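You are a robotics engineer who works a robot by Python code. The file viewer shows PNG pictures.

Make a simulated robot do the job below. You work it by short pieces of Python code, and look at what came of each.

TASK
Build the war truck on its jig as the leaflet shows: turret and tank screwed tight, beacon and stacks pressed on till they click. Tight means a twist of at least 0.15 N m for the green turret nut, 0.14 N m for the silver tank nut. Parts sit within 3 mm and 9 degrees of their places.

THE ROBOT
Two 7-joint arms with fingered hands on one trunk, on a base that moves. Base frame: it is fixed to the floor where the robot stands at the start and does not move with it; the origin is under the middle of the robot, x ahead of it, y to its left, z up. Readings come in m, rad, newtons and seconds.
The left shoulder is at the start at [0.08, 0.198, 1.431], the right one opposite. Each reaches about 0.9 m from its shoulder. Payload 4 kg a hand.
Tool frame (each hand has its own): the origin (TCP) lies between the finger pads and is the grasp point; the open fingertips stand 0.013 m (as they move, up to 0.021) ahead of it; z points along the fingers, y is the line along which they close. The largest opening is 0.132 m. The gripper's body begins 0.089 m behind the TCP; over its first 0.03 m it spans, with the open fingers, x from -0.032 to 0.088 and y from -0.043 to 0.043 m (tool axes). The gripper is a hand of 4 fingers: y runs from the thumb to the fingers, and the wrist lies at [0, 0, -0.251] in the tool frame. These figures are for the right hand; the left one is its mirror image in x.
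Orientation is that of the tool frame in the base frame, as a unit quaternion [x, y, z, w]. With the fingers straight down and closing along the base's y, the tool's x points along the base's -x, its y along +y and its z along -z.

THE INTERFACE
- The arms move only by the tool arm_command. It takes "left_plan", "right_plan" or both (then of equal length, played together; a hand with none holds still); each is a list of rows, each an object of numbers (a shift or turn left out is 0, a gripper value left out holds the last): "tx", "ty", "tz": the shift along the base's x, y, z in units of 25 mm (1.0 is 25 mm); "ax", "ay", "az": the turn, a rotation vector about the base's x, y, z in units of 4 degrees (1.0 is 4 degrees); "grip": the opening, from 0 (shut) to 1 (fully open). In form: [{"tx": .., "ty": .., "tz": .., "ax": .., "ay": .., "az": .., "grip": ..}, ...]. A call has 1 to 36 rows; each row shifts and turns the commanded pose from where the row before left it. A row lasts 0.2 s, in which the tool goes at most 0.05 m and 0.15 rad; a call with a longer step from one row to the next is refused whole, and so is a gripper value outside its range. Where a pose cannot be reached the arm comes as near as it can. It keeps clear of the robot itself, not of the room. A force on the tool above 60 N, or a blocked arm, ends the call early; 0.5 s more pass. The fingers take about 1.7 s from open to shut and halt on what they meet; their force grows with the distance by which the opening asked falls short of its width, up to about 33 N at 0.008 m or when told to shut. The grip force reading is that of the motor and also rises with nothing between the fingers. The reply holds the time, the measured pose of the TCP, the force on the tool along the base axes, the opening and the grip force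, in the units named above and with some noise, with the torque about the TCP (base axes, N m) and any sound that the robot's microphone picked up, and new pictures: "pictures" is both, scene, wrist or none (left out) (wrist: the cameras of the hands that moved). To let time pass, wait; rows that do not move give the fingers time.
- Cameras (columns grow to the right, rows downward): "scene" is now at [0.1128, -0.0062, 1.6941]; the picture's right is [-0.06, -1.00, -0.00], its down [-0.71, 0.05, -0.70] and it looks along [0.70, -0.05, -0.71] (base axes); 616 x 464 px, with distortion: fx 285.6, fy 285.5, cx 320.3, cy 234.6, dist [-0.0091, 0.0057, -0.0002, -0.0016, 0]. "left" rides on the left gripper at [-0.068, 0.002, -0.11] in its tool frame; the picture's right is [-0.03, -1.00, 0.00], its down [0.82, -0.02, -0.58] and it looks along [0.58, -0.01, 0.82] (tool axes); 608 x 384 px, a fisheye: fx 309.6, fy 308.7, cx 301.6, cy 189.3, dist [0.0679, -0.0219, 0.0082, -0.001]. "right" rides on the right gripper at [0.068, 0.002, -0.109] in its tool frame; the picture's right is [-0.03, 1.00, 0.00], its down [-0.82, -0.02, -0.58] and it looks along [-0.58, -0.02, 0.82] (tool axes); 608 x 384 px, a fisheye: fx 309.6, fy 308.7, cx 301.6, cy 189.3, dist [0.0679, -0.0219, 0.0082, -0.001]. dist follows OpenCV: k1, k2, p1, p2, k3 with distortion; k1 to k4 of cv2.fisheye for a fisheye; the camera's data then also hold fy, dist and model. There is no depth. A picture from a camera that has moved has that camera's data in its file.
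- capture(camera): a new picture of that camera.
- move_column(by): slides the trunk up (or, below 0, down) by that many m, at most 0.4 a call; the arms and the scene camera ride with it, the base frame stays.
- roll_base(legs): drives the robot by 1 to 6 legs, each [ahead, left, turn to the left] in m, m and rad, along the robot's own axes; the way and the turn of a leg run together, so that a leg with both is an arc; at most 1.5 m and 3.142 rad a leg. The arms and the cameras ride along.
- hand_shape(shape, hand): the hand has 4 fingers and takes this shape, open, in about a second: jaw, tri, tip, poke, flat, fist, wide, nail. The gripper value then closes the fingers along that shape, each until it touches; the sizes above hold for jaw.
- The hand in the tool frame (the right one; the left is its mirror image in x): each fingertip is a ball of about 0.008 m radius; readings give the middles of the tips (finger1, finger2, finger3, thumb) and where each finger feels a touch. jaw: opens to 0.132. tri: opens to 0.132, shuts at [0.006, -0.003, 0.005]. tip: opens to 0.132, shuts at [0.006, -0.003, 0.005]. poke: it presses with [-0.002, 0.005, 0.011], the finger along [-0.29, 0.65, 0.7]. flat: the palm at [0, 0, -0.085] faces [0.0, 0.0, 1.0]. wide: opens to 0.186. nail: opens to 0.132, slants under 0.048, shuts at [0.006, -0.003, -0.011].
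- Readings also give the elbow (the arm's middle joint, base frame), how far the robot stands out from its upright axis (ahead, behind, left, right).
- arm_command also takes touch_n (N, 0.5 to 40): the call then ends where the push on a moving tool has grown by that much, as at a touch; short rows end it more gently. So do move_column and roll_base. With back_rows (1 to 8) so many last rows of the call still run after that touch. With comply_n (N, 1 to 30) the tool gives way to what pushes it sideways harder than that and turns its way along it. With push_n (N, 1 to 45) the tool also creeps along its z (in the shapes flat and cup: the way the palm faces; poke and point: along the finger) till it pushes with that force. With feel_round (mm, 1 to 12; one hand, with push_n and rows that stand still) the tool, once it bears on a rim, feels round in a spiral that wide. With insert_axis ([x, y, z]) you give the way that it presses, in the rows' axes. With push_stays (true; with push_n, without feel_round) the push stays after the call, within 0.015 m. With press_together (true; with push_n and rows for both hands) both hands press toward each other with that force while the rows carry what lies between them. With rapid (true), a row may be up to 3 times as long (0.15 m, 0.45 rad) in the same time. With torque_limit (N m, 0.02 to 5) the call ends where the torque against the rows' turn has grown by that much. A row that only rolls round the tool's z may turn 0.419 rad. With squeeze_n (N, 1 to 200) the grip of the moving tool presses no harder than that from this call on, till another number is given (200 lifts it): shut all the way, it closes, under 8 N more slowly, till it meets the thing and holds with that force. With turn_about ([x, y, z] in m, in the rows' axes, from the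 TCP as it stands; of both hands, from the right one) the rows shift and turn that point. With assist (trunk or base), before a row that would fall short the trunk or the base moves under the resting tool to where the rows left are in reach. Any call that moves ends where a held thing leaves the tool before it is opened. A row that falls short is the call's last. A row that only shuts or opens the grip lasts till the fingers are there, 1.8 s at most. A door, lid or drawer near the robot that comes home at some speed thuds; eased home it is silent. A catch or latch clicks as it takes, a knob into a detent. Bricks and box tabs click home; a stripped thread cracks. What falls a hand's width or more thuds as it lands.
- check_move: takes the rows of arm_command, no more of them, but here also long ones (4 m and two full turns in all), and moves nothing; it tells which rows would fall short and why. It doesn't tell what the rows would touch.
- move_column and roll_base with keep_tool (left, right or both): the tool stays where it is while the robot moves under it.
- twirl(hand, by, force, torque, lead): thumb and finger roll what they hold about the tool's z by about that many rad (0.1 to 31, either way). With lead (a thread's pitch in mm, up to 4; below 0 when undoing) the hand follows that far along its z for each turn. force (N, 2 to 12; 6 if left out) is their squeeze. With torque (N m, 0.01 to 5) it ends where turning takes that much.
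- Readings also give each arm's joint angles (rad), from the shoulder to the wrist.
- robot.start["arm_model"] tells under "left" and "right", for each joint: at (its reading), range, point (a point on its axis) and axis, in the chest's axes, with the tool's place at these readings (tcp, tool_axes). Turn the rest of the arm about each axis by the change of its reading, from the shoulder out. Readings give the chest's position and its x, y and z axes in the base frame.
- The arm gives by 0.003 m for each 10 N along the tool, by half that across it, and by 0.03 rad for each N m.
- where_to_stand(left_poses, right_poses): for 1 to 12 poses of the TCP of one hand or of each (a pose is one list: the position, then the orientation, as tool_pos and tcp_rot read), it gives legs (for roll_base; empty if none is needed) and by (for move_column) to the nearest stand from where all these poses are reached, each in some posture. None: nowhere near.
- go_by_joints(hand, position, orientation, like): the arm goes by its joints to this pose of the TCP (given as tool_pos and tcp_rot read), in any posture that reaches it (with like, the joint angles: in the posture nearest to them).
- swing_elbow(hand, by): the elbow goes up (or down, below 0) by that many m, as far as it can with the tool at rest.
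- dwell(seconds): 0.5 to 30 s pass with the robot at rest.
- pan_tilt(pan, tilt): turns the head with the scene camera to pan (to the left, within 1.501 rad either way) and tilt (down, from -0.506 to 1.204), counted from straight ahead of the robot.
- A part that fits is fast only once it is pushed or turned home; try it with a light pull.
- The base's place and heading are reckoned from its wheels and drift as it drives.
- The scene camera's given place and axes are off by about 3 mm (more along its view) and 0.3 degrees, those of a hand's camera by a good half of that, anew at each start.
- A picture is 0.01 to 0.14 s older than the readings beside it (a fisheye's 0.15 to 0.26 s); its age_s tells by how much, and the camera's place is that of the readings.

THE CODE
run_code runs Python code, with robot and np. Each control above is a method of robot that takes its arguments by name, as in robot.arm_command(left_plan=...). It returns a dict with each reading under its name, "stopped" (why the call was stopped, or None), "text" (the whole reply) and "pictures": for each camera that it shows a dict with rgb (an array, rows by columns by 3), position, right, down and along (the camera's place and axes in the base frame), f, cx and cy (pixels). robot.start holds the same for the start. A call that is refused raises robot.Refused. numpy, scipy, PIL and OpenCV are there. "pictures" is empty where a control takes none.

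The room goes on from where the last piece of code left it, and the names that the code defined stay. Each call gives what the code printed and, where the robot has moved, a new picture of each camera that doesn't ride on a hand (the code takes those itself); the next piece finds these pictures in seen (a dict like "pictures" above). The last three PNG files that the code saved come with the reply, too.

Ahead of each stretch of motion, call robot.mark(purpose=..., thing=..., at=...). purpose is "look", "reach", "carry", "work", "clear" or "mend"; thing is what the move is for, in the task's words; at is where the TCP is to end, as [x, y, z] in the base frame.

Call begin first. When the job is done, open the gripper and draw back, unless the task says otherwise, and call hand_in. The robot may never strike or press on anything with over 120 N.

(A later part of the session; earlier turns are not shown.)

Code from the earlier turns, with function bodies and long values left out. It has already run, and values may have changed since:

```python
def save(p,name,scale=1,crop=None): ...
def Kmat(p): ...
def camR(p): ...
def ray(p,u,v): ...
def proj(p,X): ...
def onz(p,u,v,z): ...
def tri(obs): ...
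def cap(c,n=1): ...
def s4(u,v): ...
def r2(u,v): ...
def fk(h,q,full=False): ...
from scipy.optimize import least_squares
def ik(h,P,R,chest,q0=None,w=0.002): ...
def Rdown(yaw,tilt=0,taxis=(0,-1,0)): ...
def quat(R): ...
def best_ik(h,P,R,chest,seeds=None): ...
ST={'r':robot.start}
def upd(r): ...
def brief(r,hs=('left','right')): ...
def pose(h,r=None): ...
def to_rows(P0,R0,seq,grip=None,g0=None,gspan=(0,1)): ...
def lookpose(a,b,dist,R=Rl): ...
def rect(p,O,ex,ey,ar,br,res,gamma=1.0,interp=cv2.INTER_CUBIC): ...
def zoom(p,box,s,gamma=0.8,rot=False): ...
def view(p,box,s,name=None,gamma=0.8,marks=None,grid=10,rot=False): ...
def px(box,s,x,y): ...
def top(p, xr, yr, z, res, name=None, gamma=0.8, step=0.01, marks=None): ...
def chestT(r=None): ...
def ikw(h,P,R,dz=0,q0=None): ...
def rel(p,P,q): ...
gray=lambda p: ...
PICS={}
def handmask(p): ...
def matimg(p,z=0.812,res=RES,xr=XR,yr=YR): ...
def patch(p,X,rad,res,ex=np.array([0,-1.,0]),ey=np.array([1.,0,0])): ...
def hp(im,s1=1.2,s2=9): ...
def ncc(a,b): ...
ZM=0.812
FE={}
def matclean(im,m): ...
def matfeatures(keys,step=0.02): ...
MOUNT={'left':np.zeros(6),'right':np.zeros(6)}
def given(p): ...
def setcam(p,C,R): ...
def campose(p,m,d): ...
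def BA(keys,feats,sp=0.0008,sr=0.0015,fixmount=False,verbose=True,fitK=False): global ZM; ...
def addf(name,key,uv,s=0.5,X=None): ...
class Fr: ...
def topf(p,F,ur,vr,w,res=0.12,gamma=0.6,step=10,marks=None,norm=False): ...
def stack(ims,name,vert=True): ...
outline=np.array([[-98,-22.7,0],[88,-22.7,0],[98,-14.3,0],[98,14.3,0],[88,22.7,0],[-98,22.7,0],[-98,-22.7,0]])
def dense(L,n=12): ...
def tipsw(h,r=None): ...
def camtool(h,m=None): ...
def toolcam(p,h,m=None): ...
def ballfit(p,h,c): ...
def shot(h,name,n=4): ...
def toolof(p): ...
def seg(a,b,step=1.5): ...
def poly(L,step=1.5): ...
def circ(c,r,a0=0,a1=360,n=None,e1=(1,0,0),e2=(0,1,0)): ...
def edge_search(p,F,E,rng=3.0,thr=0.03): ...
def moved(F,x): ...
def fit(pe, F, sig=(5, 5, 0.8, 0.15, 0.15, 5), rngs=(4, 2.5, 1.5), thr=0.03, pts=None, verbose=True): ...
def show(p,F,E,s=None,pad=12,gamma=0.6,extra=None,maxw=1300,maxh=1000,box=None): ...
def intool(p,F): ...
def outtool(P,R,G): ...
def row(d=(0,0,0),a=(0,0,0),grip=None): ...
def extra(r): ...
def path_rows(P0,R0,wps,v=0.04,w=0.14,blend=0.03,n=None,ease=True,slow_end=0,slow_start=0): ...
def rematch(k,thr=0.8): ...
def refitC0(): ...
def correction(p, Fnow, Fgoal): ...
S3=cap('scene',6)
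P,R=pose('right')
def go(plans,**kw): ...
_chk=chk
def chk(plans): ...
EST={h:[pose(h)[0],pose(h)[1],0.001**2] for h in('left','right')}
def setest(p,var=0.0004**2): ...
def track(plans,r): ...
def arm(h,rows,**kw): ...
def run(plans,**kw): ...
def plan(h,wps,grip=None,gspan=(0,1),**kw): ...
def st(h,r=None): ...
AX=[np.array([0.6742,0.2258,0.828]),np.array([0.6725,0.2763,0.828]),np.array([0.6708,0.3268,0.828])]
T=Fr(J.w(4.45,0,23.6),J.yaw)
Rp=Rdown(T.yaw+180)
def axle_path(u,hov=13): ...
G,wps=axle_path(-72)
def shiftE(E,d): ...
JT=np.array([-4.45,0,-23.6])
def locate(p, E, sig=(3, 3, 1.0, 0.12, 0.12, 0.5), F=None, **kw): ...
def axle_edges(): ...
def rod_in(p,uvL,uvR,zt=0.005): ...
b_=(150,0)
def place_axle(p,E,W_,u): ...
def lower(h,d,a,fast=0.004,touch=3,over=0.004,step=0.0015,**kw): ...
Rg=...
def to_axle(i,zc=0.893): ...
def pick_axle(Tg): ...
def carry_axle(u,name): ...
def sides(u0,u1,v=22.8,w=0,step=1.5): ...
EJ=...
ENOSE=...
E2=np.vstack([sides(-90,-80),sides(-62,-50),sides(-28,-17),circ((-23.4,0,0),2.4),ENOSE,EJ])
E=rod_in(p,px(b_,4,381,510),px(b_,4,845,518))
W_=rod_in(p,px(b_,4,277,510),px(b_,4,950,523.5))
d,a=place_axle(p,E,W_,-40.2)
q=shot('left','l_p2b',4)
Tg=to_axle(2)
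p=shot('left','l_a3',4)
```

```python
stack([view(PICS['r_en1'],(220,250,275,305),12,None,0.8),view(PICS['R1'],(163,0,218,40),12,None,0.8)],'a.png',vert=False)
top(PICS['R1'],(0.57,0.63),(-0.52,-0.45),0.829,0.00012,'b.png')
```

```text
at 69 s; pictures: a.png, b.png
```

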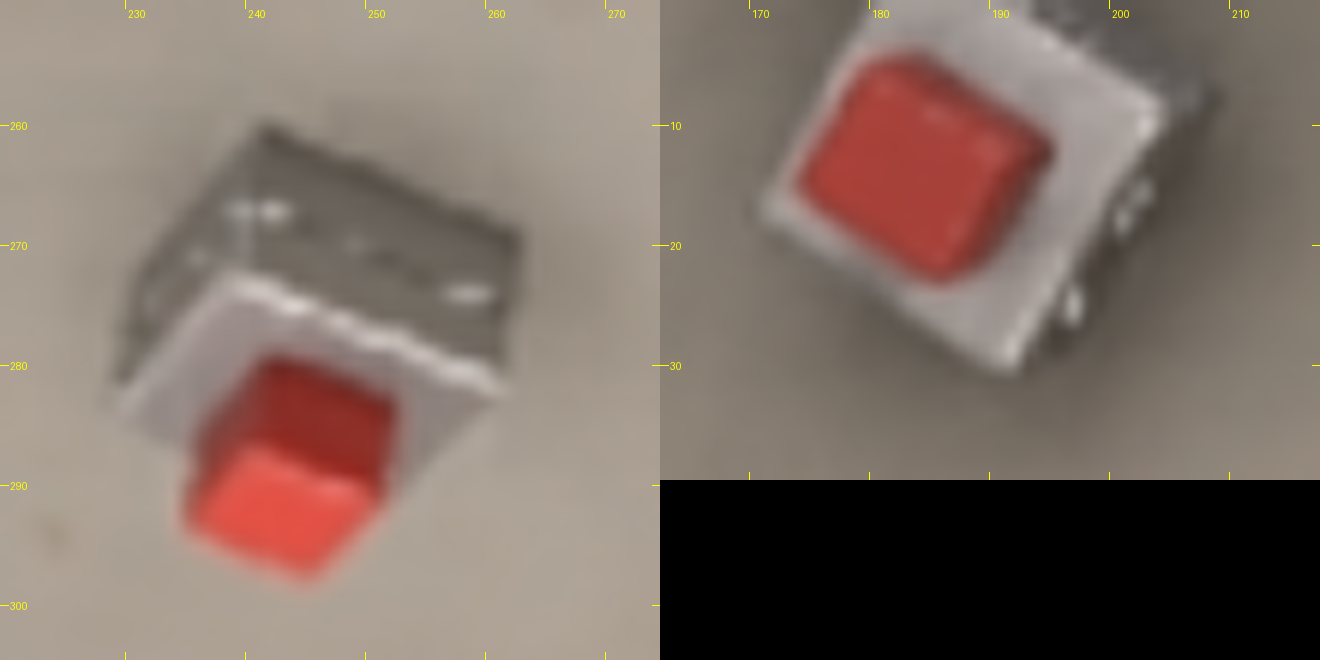

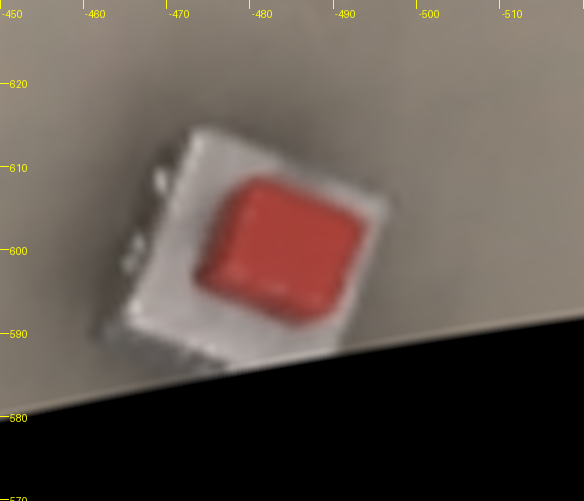

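```python
for wps in [[((0.66,-0.38,0.89),Rdown(-50)),((0.60,-0.481,0.885),Rdown(-22))],[((0.66,-0.38,0.88),Rdown(-50)),((0.60,-0.481,0.87),Rdown(-22))],[((0.66,-0.38,0.88),Rdown(-50)),((0.60,-0.481,0.87),Rdown(-22)),((0.60,-0.481,0.828),Rdown(-22))],[((0.66,-0.38,0.88),Rdown(-50)),((0.63,-0.49,0.875),Rdown(-22))]]:
    print(chk({'right':plan('right',wps,blend=0.06)})[:22])
```

```text
CHECK: right hand would fall short: row 1, 2, 3, 4, 5, 6, 7, 8, 9 (row 1: the arm would meet the robot's body; short by 0.008 m and 0.035 rad; another posture of the arm reaches the last pose; with assist the robot looks for a place from which the rows are in reach)
right fingertips at the last pose, as now bent (base frame): [[0.599, -0.437, 0.88], [0.633, -0.45, 0.88], [0.603, -0.524, 0.88], [0.569, -0.512, 0.88]]
right hand would fall 
CHECK: right hand would fall short: row 1, 2, 3, 4, 5, 6, 7, 8, 9 (row 1: the arm would meet the robot's body; short by 0.009 m and 0.035 rad; another posture of the arm reaches the last pose; with assist the robot looks for a place from which the rows are in reach)
right fingertips at the last pose, as now bent (base frame): [[0.599, -0.437, 0.865], [0.633, -0.45, 0.865], [0.603, -0.524, 0.865], [0.569, -0.512, 0.865]]
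right hand would fall 
CHECK: right hand would fall short: row 1, 2, 3, 4, 5, 6, 7, 8 (row 1: the arm would meet the robot's body; short by 0.009 m and 0.035 rad; another posture of the arm reaches the last pose; with assist the robot looks for a place from which the rows are in reach)
right fingertips at the last pose, as now bent (base frame): [[0.599, -0.437, 0.823], [0.633, -0.45, 0.823], [0.603, -0.524, 0.823], [0.569, -0.512, 0.823]]
right hand would fall 
CHECK: right hand would fall short: row 1, 2, 3, 4, 5, 6, 7, 8, 9 (row 1: the arm would meet the robot's body; short by 0.009 m and 0.035 rad; another posture of the arm reaches the last pose; with assist the robot looks for a place from which the rows are in reach)
right fingertips at the last pose, as now bent (base frame): [[0.629, -0.446, 0.87], [0.662, -0.459, 0.87], [0.633, -0.533, 0.87], [0.599, -0.521, 0.87]]
right hand would fall
at 69 s; pictures: scene
```

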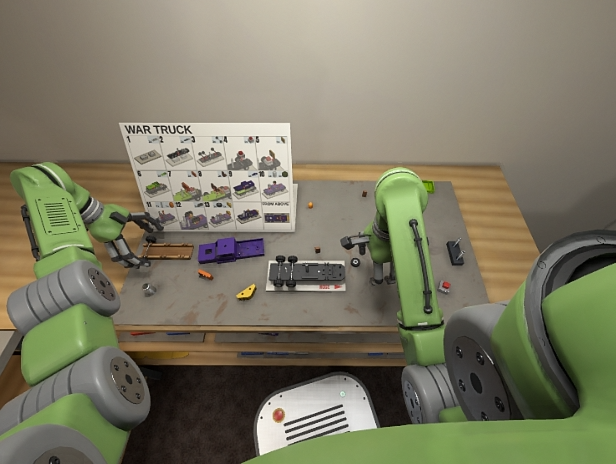

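```python
import io,contextlib
def chk(plans,quiet=False):
    with contextlib.redirect_stdout(io.StringIO()): t=_chk(plans)
    t=t.split('\n')[0]
    if 'every row is in reach' not in t and not quiet: print('CHECK:',t)
    return t
print(ST['r']['right_joint angles'],ST['r']['right_elbow'],EST['right'][0])
R_=EST['right'][1]
for wps in [[((0.70,-0.287,0.90),R_)],[((0.612,-0.287,0.86),R_)],[((0.612,-0.25,0.91),R_)],[((0.70,-0.27,0.89),R_),((0.72,-0.42,0.89),Rdown(-22))],[((0.70,-0.27,0.89),R_),((0.70,-0.42,0.88),Rdown(-22)),((0.60,-0.481,0.87),Rdown(-22))]]:
    print(chk({'right':plan('right',wps,blend=0.06)},True))
```

```text
[0.115, -0.901, 1.494, 1.459, 1.258, -2.822, 1.213] [0.3296, -0.3461, 1.0553] [ 0.6118 -0.2872  0.9097]
every row is in reach
every row is in reach
every row is in reach
every row is in reach
every row is in reach
at 69 s; pictures: scene
```

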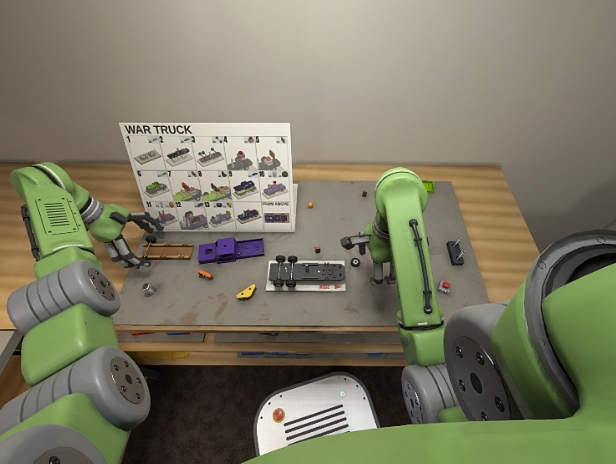

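```python
for wr in [[((0.645,-0.30,0.89),Rdown(-70)),((0.645,-0.40,0.875),Rdown(-45)),((0.60,-0.481,0.87),Rdown(-22))],[((0.665,-0.29,0.89),Rdown(-70)),((0.665,-0.41,0.875),Rdown(-45)),((0.60,-0.481,0.87),Rdown(-22))]]:
    pr=plan('right',wr,blend=0.06)
    if 'every row' in chk({'right':pr}): break
else: raise RuntimeError
pick_axle(Tg+[0.002,-0.0005,0])
G,wps=axle_path(49.4)
P=EST['left'][0]
wps=[((P[0],P[1],0.893),None),(T.w(-40,0,82),Rp),((G[0],G[1],0.925),Rp),(G,None)]
robot.mark(purpose='carry',thing='axle',at=(G-[0,0,0.013]).tolist())
r=go({'left':plan('left',wps,slow_start=0.03,slow_end=0.03,blend=0.02)+[row()],'right':pr});st('left');st('right')
p=shot('left','l_p3',5);view(p,(150,0,450,260),4,'a.png',0.6,[(T.w(dense(outline)),(0,255,0),1)])
```

```text
CHECK: right hand would fall short: row 1, 2, 3, 4, 5, 6, 7, 8, 9 (row 1: the arm would meet the robot's body; short by 0.009 m and 0.017 rad; another posture of the arm reaches the last pose; with assist the robot looks for a place from which the rows are in reach)
CHECK: right hand would fall short: row 2, 3, 4, 5, 6, 7, 8, 9 (row 2: the arm would meet the robot's body; short by 0.035 m and 0.087 rad; another posture of the arm reaches the last pose; with assist the robot looks for a place from which the rows are in reach)
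Traceback (most recent call last):
  File "code56", line 5, in <module>
    else: raise RuntimeError
          ^^^^^^^^^^^^^^^^^^
RuntimeError
at 69 s; pictures: scene
```

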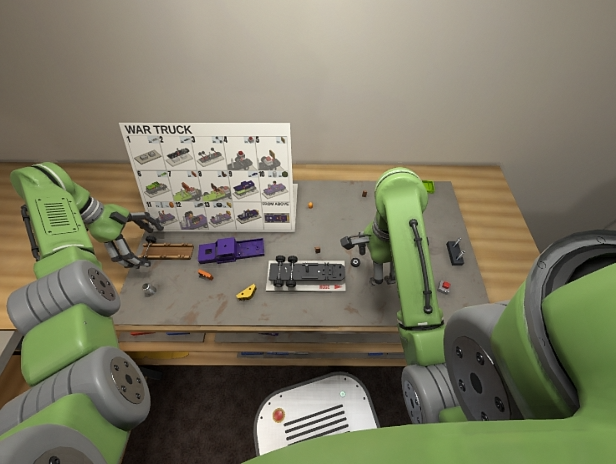

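```python
for wr in [[((0.685,-0.28,0.885),Rdown(-75)),((0.68,-0.41,0.878),Rdown(-45)),((0.60,-0.481,0.87),Rdown(-22))],[((0.70,-0.27,0.89),R_),((0.70,-0.42,0.88),Rdown(-22)),((0.60,-0.481,0.87),Rdown(-22))]]:
    pr=plan('right',wr,blend=0.06)
    if 'every row' in chk({'right':pr}): break
else: raise RuntimeError
pick_axle(Tg+[0.002,-0.0005,0])
G,wps=axle_path(49.4)
P=EST['left'][0]
wps=[((P[0],P[1],0.893),None),(T.w(-40,0,82),Rp),((G[0],G[1],0.925),Rp),(G,None)]
robot.mark(purpose='carry',thing='axle',at=(G-[0,0,0.013]).tolist())
r=go({'left':plan('left',wps,slow_start=0.03,slow_end=0.03,blend=0.02)+[row()],'right':pr});st('left');st('right')
p=shot('left','l_p3',5);view(p,(150,0,450,260),4,'a.png',0.6,[(T.w(dense(outline)),(0,255,0),1)])
```

```text
t 72.1 left [0.6733 0.3106 0.8411] est [0.6734 0.3108 0.8402] yaw 91.9 F [0.7, -0.1, 0.5] M [-0.02, -0.02, -0.06] w 0.0738 gf 1.2 [] [('left_touch', [[-0.0176, 0.0374, 0.0049], None, None, [-0.0187, -0.0416, 0.0045]])]
[[-0.0174, 0.0447, 0.0048], [0.0174, 0.0408, 0.0047], [0.0183, -0.0404, 0.0047], [-0.018, -0.0492, 0.0049]]
t 76.8 left [ 0.6191 -0.1891  0.8663] est [ 0.6192 -0.1894  0.8662] yaw 92.4 F [-0.1, 0.3, -0.2] M [-0.02, -0.04, 0.04] w 0.0731 gf 0.5 [] [('left_touch', [[-0.0179, 0.0381, 0.0064], None, None, [-0.0178, -0.042, 0.005]])]
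t 76.8 right [ 0.6008 -0.4817  0.869 ] est [ 0.6006 -0.4815  0.8693] yaw -22.1 F [-0.1, -0.7, -0.1] M [0.0, 0.0, 0.01] w 0.0651 gf 0.1 [] []
at 77 s; pictures: scene, a.png
```

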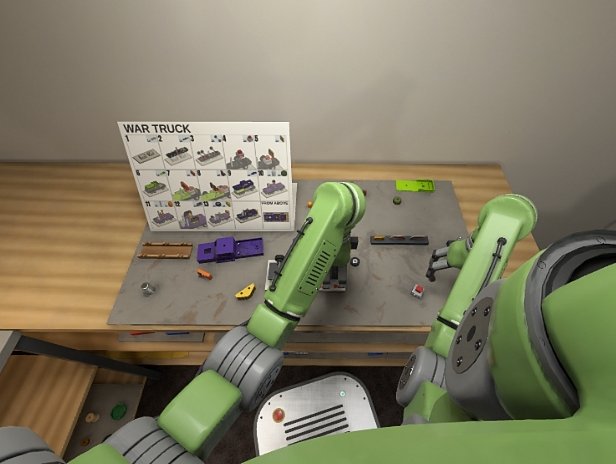

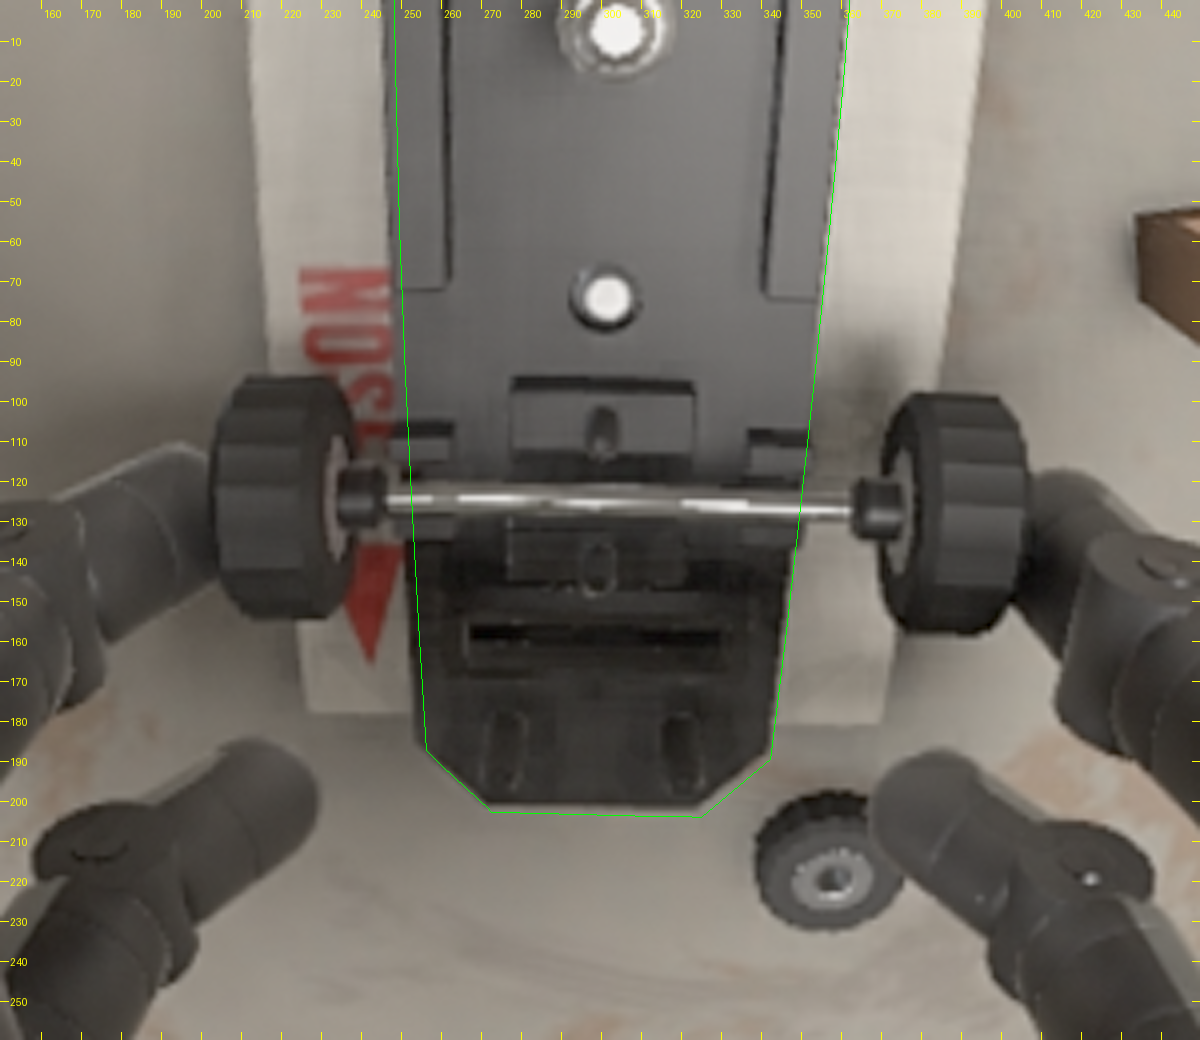

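```python
q=shot('right','r_en2',5);S4=cap('scene',6)
view(q,(0,0,608,384),2.2,'a.png',0.8,grid=50)
stack([view(S3,(360,170,520,330),4.5,None,0.8,grid=20),view(S4,(360,170,520,330),4.5,None,0.8,grid=20)],'b.png',vert=False)
print(ST['r']['right_joint angles'],ST['r']['right_elbow'],ST['r']['chest position'],S3['position'],S4['position'])
for x in pr: print({k:round(v,2) for k,v in x.items()})
```

```text
[0.799, -0.702, 1.227, 1.506, 1.208, -2.766, -0.457] [0.3409, -0.347, 1.0187] [0.2012, -0.1836, 1.2723] [ 0.3002 -0.168   1.5158] [ 0.2994 -0.1709  1.5206]
{'tx': 0.47, 'ty': 0.05, 'tz': -0.16, 'ax': 0.01, 'ay': -0.0, 'az': 0.03}
{'tx': 1.4, 'ty': 0.11, 'tz': -0.47, 'ax': 0.03, 'ay': -0.01, 'az': 0.12}
{'tx': 0.88, 'ty': -0.93, 'tz': -0.36, 'ax': 0.02, 'ay': -0.0, 'az': 1.52}
{'tx': 0.1, 'ty': -1.27, 'tz': -0.12, 'ax': 0.0, 'ay': -0.0, 'az': 1.86}
{'tx': -0.09, 'ty': -1.27, 'tz': -0.07, 'ax': 0.0, 'ay': -0.0, 'az': 1.86}
{'tx': -0.3, 'ty': -1.19, 'tz': -0.08, 'ax': 0.0, 'ay': 0.0, 'az': 1.86}
{'tx': -0.6, 'ty': -1.08, 'tz': -0.09, 'ax': 0.0, 'ay': 0.0, 'az': 1.86}
{'tx': -0.95, 'ty': -0.95, 'tz': -0.1, 'ax': 0.0, 'ay': 0.0, 'az': 1.86}
{'tx': -1.03, 'ty': -0.92, 'tz': -0.1, 'ax': 0.0, 'ay': 0.0, 'az': 1.86}
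{'tx': -0.34, 'ty': -0.31, 'tz': -0.03, 'ax': 0.0, 'ay': 0.0, 'az': 0.62}
at 77 s; pictures: a.png, b.png
```

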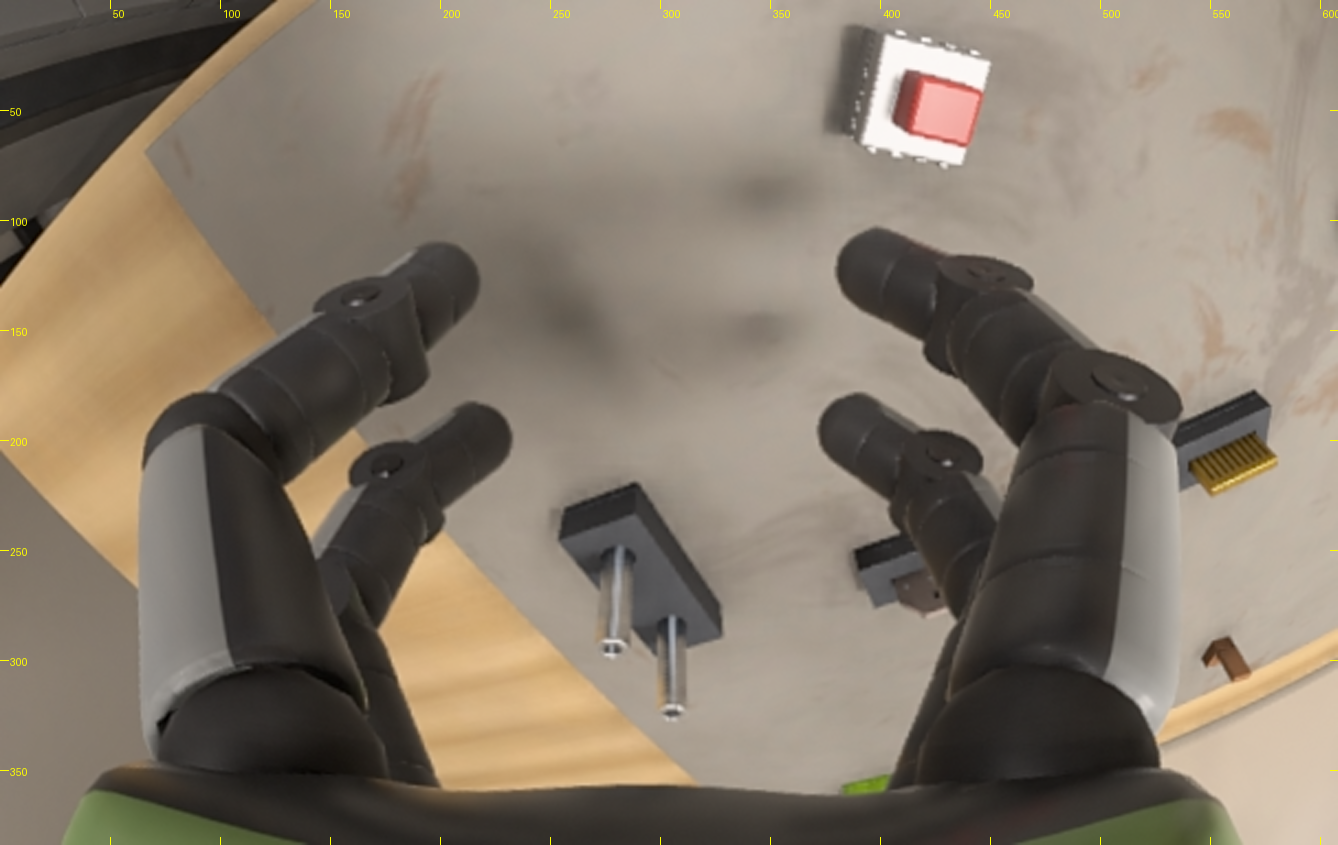

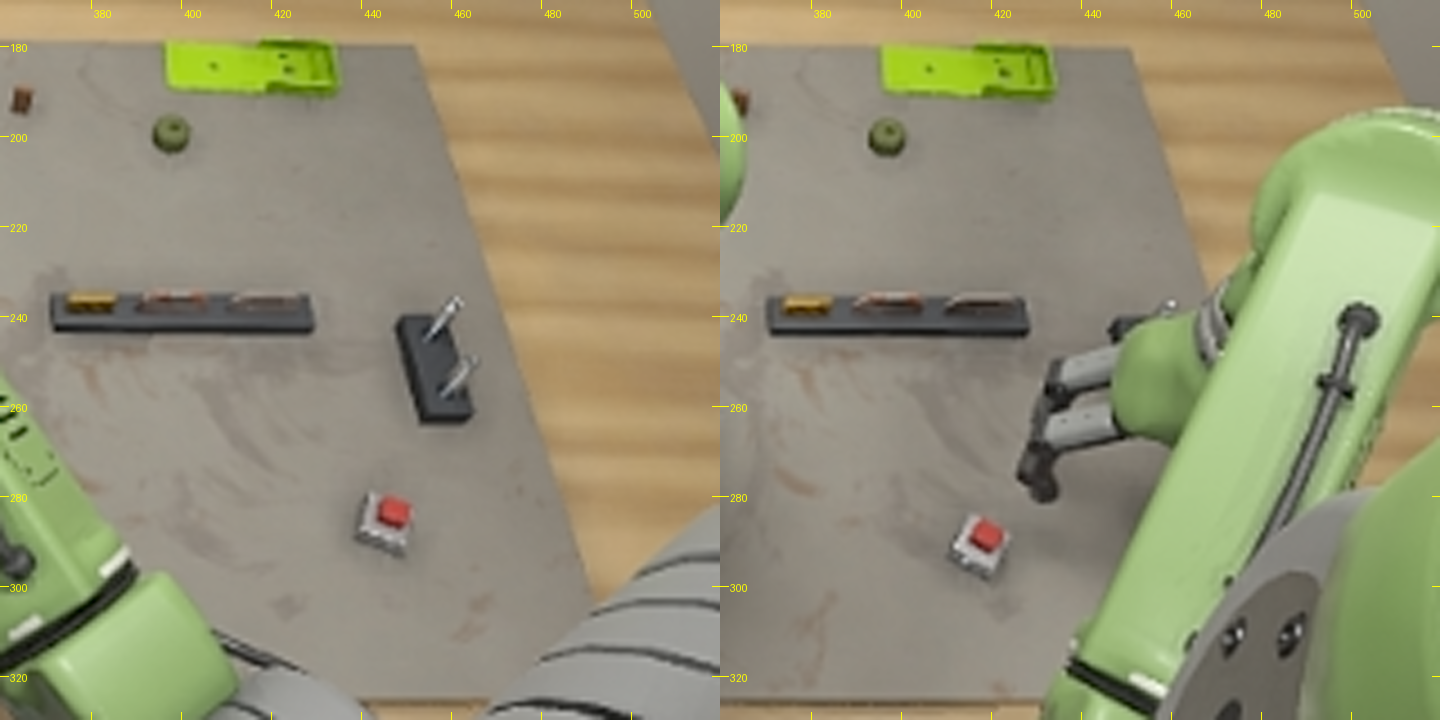

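```python
p=PICS['l_p3']
E3=np.vstack([sides(-5,26,22.3,4.7),sides(30,40),circ((29.5,0,0),3.7),poly([(58,-22.8,0),(87.7,-22.8,0),(97.8,-14.3,0),(97.8,14.3,0),(87.7,22.8,0),(58,22.8,0)]),
 shiftE(np.vstack([sides(0,42,43.6),poly([(88,-43.6,0),(103.3,-43.6,0),(103.3,-30,0)]),poly([(88,43.6,0),(103.3,43.6,0),(103.3,30,0)])]),JT)])
locate(p,E3,rngs=(5,3,1.5));print(T.l(toolof(p)[0]))
E=rod_in(p,px(b_,4,388,497),px(b_,4,851,507));print(T.l(E),np.linalg.norm(E[1]-E[0]))
W_=rod_in(p,px(b_,4,283,496),px(b_,4,953,513.5));print('wheels',T.l(W_))
d,a=place_axle(p,E,W_,49.3)
stack([topf(p,T,(25,100),(-26,26),w,0.1,norm=60,step=5) for w in (0,4.7)],'b.png',vert=False)
r=lower('left',d,a,touch=2,over=0.002)
q=shot('left','l_p3b',5)
view(q,(170,50,430,230),5,'a.png',0.5)
```

```text
fit d [-2.04 -0.73  1.09  0.19 -0.1  -0.09] sd [0.1  0.05 0.14 0.07 0.09 0.05] ['237/248 med 0.25']
[67.8546  0.8048 20.2102]
[[ 46.9075 -21.5817  15.3635]
 [ 46.531   25.8407  15.1514]] 0.04742437273759123
wheels [[ 46.8335 -32.599   15.4132]
 [ 46.6352  36.7569  15.1021]]
corr [ -2.0896  -2.6441 -13.4574] [ 0.      0.     -0.1638]
t 79.5 left [ 0.6172 -0.1933  0.8529] est [ 0.6172 -0.1933  0.8529] yaw 91.9 F [-0.1, 0.6, 0.1] M [0.02, -0.01, -0.02] w 0.0731 gf 0.9 ["stopped in row 11 (left hand): the force on the tool changed by as much as was asked; the commanded pose now lies on the row's line, as far along as the tool got"] [('left_touch', [[-0.0183, 0.0387, 0.0061], None, None, [-0.0185, -0.042, 0.0044]])]
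sank 13.4 of 13.5
at 80 s; pictures: scene, b.png, a.png
```

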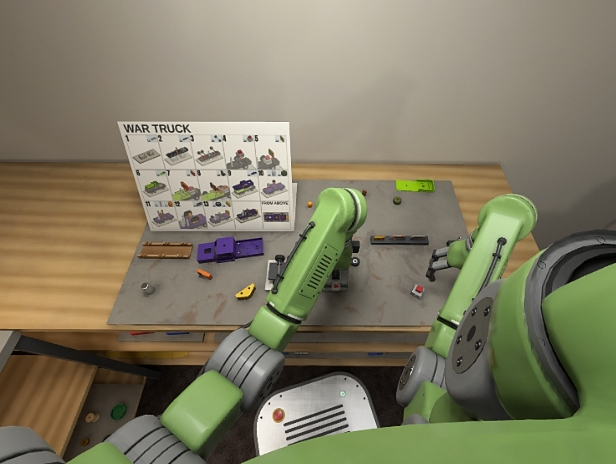

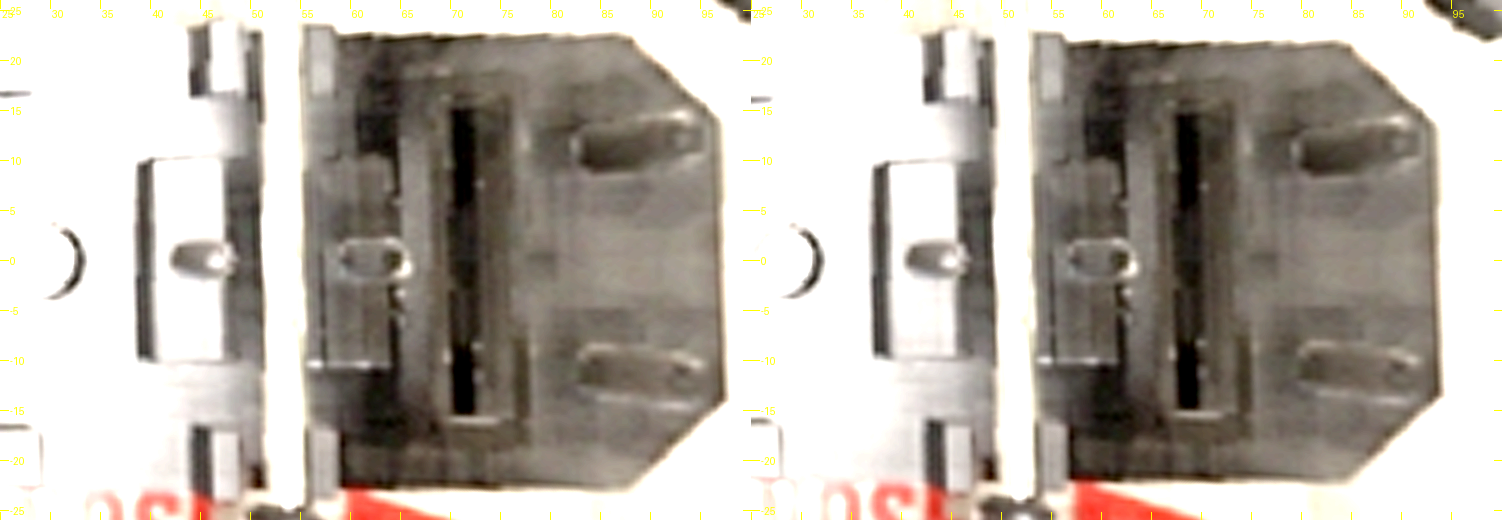

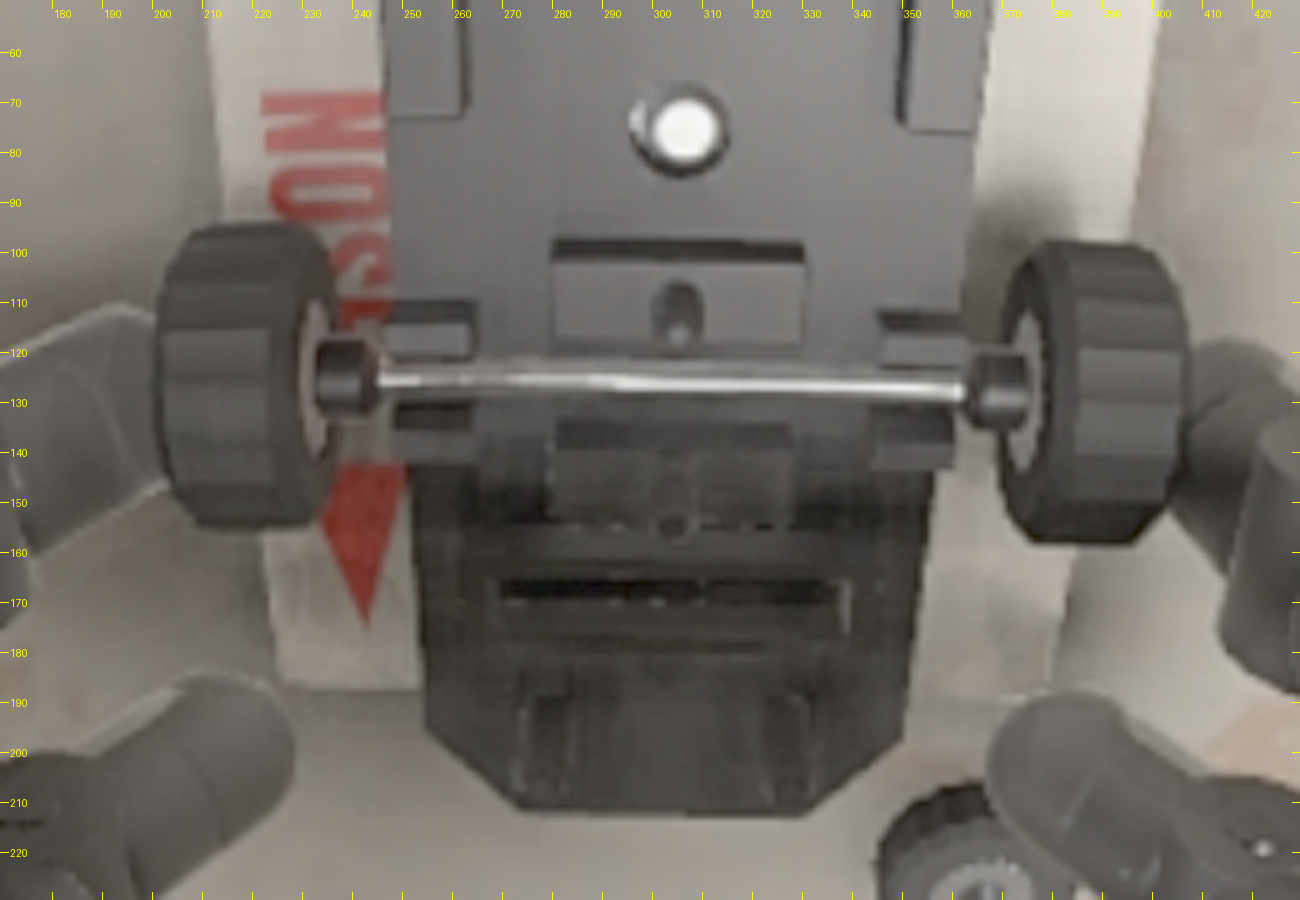

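```python
print(rematch('r_en2'))
def locate_mat(k,sp=0.0007,sr=0.0015):
    p=PICS[k];N=[f for f in FE.values() if k in f['obs'] and 'X' in f and len(f['obs'])>1];X=np.array([f['X'] for f in N]);uv=np.array([f['obs'][k] for f in N])
    def f(d):
        q=dict(p);setcam(q,*campose(p,MOUNT[p['hand']],d));e=((proj(q,X)-uv)/0.3).ravel()
        return np.r_[np.sign(e)*np.sqrt(4*np.log1p(e**2/4)),d[:3]/sp,d[3:]/sr]
    s=least_squares(f,np.zeros(6),x_scale=1e-3);p['d']=s.x;setcam(p,*campose(p,MOUNT[p['hand']],s.x))
    print(k,len(N),'pts, med %.2f'%np.median(np.linalg.norm(proj(p,X)-uv,axis=1)),(s.x*1000).round(1));return p
q=locate_mat('r_en2')
view(q,(370,5,460,85),11,'a.png',1.2)
```

```text
11
r_en2 11 pts, med 0.32 [ 0.5  0.3 -0.1 -0.6  0.7 -0.8]
at 80 s; pictures: a.png
```

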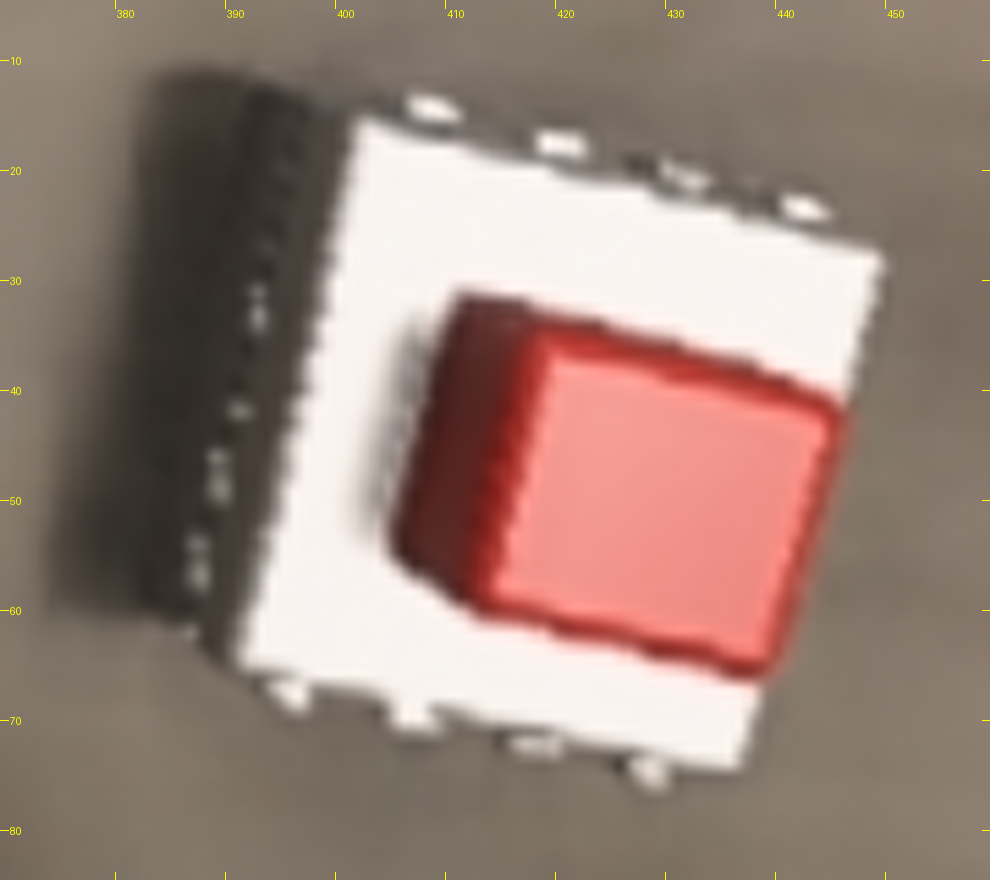

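```python
for a,b in [((225,275),(1165,108)),((510,392),(1008,372)),((310,585),(795,185)),((383,497),(940,285)),((268,122),(1222,95))]:
    print(tri([(PICS['r_en1'],*px((220,250),12,*a)),(PICS['R1'],*px((163,0),12,b[0]-660,b[1]))]))
for z in (0.827,0.829):
    Cn=np.array([onz(q,*px((370,5),11,*a),z) for a in [(357,115),(886,254),(740,773),(236,664)]]);print(z,Cn.mean(0),[np.linalg.norm(Cn[i]-Cn[i-1]).round(4) for i in range(4)],np.degrees(np.arctan2(*((Cn[1]-Cn[0])+(Cn[2]-Cn[3]))[[1,0]])))
for z in (0.837,0.839):
    Cn=np.array([onz(q,*px((370,5),11,*a),z) for a in [(527,325),(850,405),(772,682),(472,612)]]);print(z,Cn.mean(0),[np.linalg.norm(Cn[i]-Cn[i-1]).round(4) for i in range(4)])
```

```text
(array([ 0.591 , -0.4647,  0.83  ]), array([0.0003, 0.0003]))
(array([ 0.6149, -0.4733,  0.8303]), array([0.0005, 0.0005]))
(array([ 0.6013, -0.4891,  0.8421]), array([0.0003, 0.0003]))
(array([ 0.6065, -0.4765,  0.8408]), array([0.0002, 0.0002]))
(array([ 0.5916, -0.4651,  0.8125]), array([0.0002, 0.0002]))
0.827 [ 0.583  -0.4092  0.827 ] [np.float64(0.0251), np.float64(0.0256), np.float64(0.0251), np.float64(0.0253)] 58.874713390157716
0.829 [ 0.5825 -0.4097  0.829 ] [np.float64(0.0247), np.float64(0.0253), np.float64(0.0247), np.float64(0.025)] 58.87471339015759
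0.837 [ 0.5837 -0.4086  0.837 ] [np.float64(0.0124), np.float64(0.015), np.float64(0.0125), np.float64(0.0143)]
0.839 [ 0.5831 -0.4093  0.839 ] [np.float64(0.0122), np.float64(0.0148), np.float64(0.0123), np.float64(0.0141)]
at 80 s; pictures: none, as the robot has not moved
```

```python
P=EST['left'][0]
robot.mark(purpose='clear',thing='axle',at=[float(P[0]),float(P[1]),0.92])
r=arm('left',[row(grip=0.096/0.132)])
pl=plan('left',[((P[0],P[1],0.925),None),((0.61,0.0,0.93),Rdown(80)),((0.606,0.149,0.895),Rdown(68))],grip=0.024/0.132,gspan=(0.3,1),slow_start=0.02,blend=0.03)
Re=Rdown(58.9);Ge=np.array([0.5825,-0.410,0.813+0.0145])-Re@np.array([0.018,0,0.005]);print(Ge)
pr=plan('right',[(Ge+[0,0,0.04],Re)],grip=0.044/0.132)
robot.mark(purpose='reach',thing='engine',at=Ge.tolist())
r=go({'left':pl+[row()],'right':pr});st('left');st('right');print(r['left_fingertips'],r['right_joint angles'])
p=shot('left','l_d1',5);q=shot('right','r_en3',5)
view(p,(0,0,608,384),2,'a.png',0.7,grid=50);view(q,(0,0,608,384),2,'b.png',0.8,grid=50)
```

```text
[ 0.5918 -0.3946  0.8325]
CHECK: right hand would fall short: row 4, 5, 6, 7, 8, 9, 10, 11 (row 4: the arm would meet the robot's body; short by 0.007 m and 0.122 rad; the last pose is in reach with the trunk moved by 0.05 m; with assist the robot looks for a place from which the rows are in reach)
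Traceback (most recent call last):
  File "code62", line 9, in <module>
    r=go({'left':pl+[row()],'right':pr});st('left');st('right');print(r['left_fingertips'],r['right_joint angles'])
  File "code39", line 4, in go
    if 'every row is in reach' not in t: raise RuntimeError('not in reach')
                                         ^^^^^^^^^^^^^^^^^^^^^^^^^^^^^^^^^^
RuntimeError: not in reach
at 81 s; pictures: scene
```

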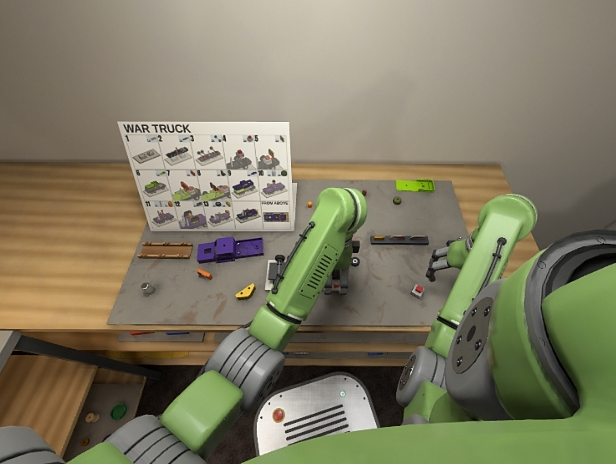

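```python
def column(by,keep=None):
    r=upd(robot.move_column(by=by,keep_tool=keep) if keep else robot.move_column(by=by))
    for h in('left','right'):
        P,R=pose(h);E_=EST[h][0]+([0,0,0] if keep in(h,'both') else [0,0,by]);EST[h]=[(P+E_)/2 if np.linalg.norm(P-E_)<0.004 else P,R,0.0008**2]
    print(r['stopped'],r['chest position'],pose('left')[0],pose('right')[0]);return r
column(0.07,'right')
pl=plan('left',[((0.612,-0.02,0.93),Rdown(80)),((0.606,0.149,0.895),Rdown(68))],grip=0.024/0.132,gspan=(0.3,1),blend=0.05)
pr=plan('right',[(Ge+[0,0,0.04],Re)],grip=0.044/0.132)
r=go({'left':pl+[row()],'right':pr+[row()]});st('left');st('right');print(r['left_fingertips'],r['right_joint angles'])
p=shot('left','l_d1',5);q=shot('right','r_en3',5)
view(p,(0,0,608,384),2,'a.png',0.7,grid=50);view(q,(0,0,608,384),2,'b.png',0.8,grid=50)
```

```text
None [0.2003, -0.1824, 1.3013] [ 0.6161 -0.194   0.8959] [ 0.6012 -0.4811  0.8685]
t 87.3 left [0.6073 0.1485 0.896 ] est [0.6069 0.1486 0.8957] yaw 68.1 F [0.1, -0.7, -0.4] M [-0.02, -0.02, -0.02] w 0.0229 gf 0.0 [] []
t 87.3 right [ 0.5904 -0.3937  0.8711] est [ 0.5911 -0.3941  0.8718] yaw 58.8 F [-0.1, -0.1, -0.1] M [-0.02, 0.03, -0.02] w 0.0429 gf 0.0 [] []
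[[-0.0175, 0.0201, 0.0048], [0.0186, 0.0192, 0.0047], [0.0178, -0.0193, 0.0046], [-0.0189, -0.0192, 0.0059]] [0.522, -0.716, 0.97, 1.763, 1.162, -2.709, -1.639]
at 87 s; pictures: scene, a.png, b.png
```

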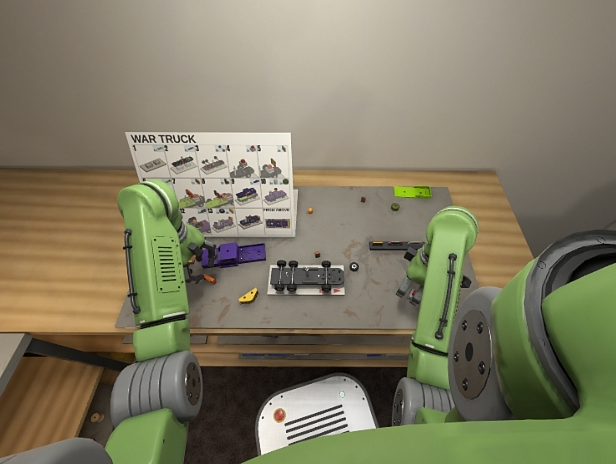

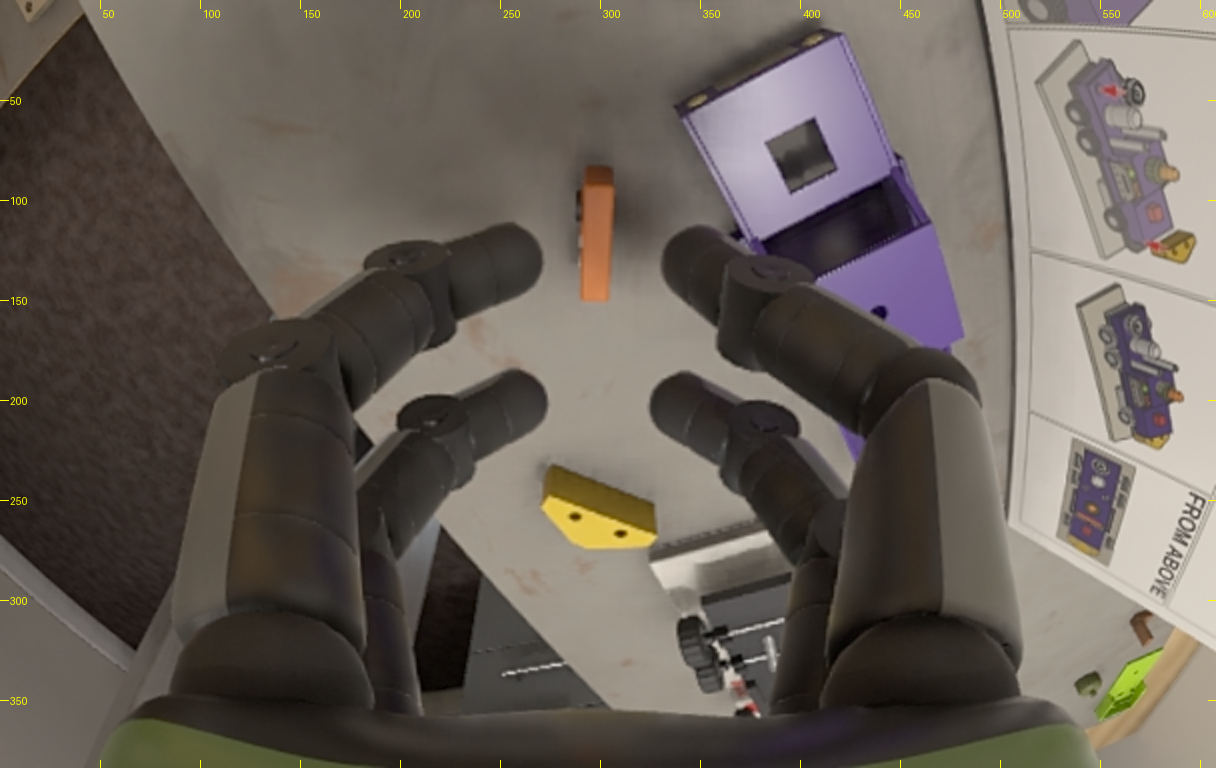

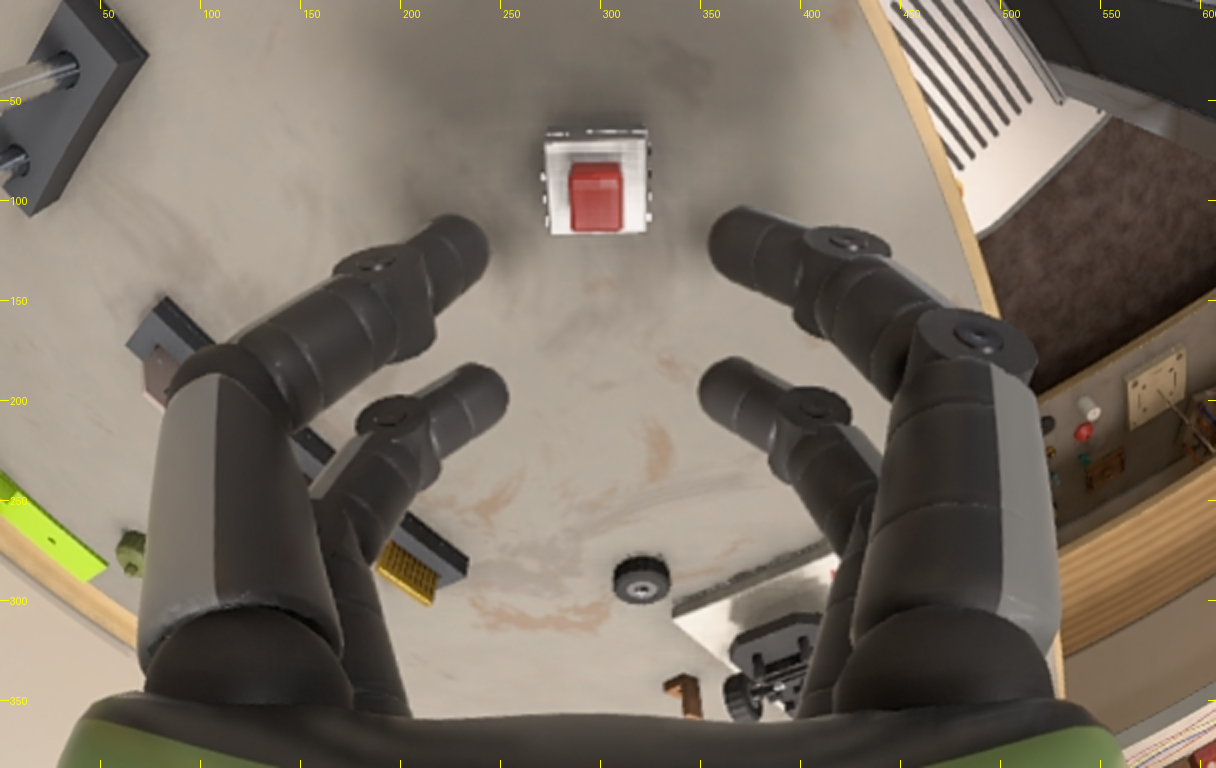

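```python
print(ST['r']['chest position'],ST['r']['trunk travel left (down, up)'])
def rectE(a,b,w,step=1.0): return poly([(-a,-b,w),(a,-b,w),(a,b,w),(-a,b,w),(-a,-b,w)],step)
print(rematch('r_en3'));locate_mat('r_en3')
E_en=np.vstack([seg((12.5,-12.3,17),(-12.5,-12.3,17),1),seg((12.5,12.3,17),(-12.5,12.3,17),1),seg((12.5,-12,17),(12.5,12,17),1),seg((-7,-6.1,28),(7,-6.1,28),1),seg((-7,6.1,28),(7,6.1,28),1),seg((7.2,-6,28),(7.2,6,28),1),seg((-12.5,-12,0),(-12.5,12,0),1)])
En=fit([(q,E_en)],Fr([0.5825,-0.410,ZM],58.9),sig=(3,3,0.2,0.01,0.01,3));print(En.O,En.yaw,En.l(toolof(q)[0]))
show(q,En,E_en,s=10).save('b.png')
setest(q)
Re=Rdown(En.yaw);Ge=En.w(0,0,14)-Re@np.array([0.018,0,0.005])
r=go({'right':plan('right',[(Ge+[0,0,0.012],Re),(Ge,None)],v=0.018,grip=0.037/0.132)});st('right')
r=arm('right',[row(grip=0.017/0.132),row(),row(),row()],squeeze_n=14);st('right');print(r['right_fingertips'])
q2=shot('right','r_en4',4)
view(q2,(200,60,400,240),6,'a.png',0.7)
```

```text
[0.2002, -0.1816, 1.3056] [-0.711, 0.129]
25
r_en3 25 pts, med 0.10 [ 0.9  0.4  0.3 -1.4 -0.1 -0.3]
fit d [-0.34  0.13 -0.05  0.    0.    0.17] sd [0.09 0.04 0.18 0.01 0.01 0.3 ] ['126/138 med 0.29']
[ 0.5822 -0.4102  0.8129] 59.06776277364542 [18.0682 -0.3127 59.4467]
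box (259, 49, 334, 128) s 10.0
t 88.3 right [ 0.5904 -0.3944  0.8323] est [ 0.5913 -0.3947  0.832 ] yaw 59.2 F [-0.1, 0.0, -1.0] M [-0.01, 0.01, 0.01] w 0.0373 gf 0.0 [] []
t 90.2 right [ 0.5904 -0.3944  0.832 ] est [ 0.5911 -0.3947  0.832 ] yaw 59.3 F [0.0, -1.1, 0.5] M [-0.04, -0.01, 0.03] w 0.0186 gf 8.4 [] [('right_touch', [[0.018, 0.0125, 0.0055], None, None, [0.0174, -0.0134, 0.0049]])]
[[0.0178, 0.0194, 0.0052], [-0.018, 0.0051, 0.0009], [-0.0181, -0.0065, 0.0011], [0.0179, -0.0183, 0.0059]]
at 90 s; pictures: scene, b.png, a.png
```

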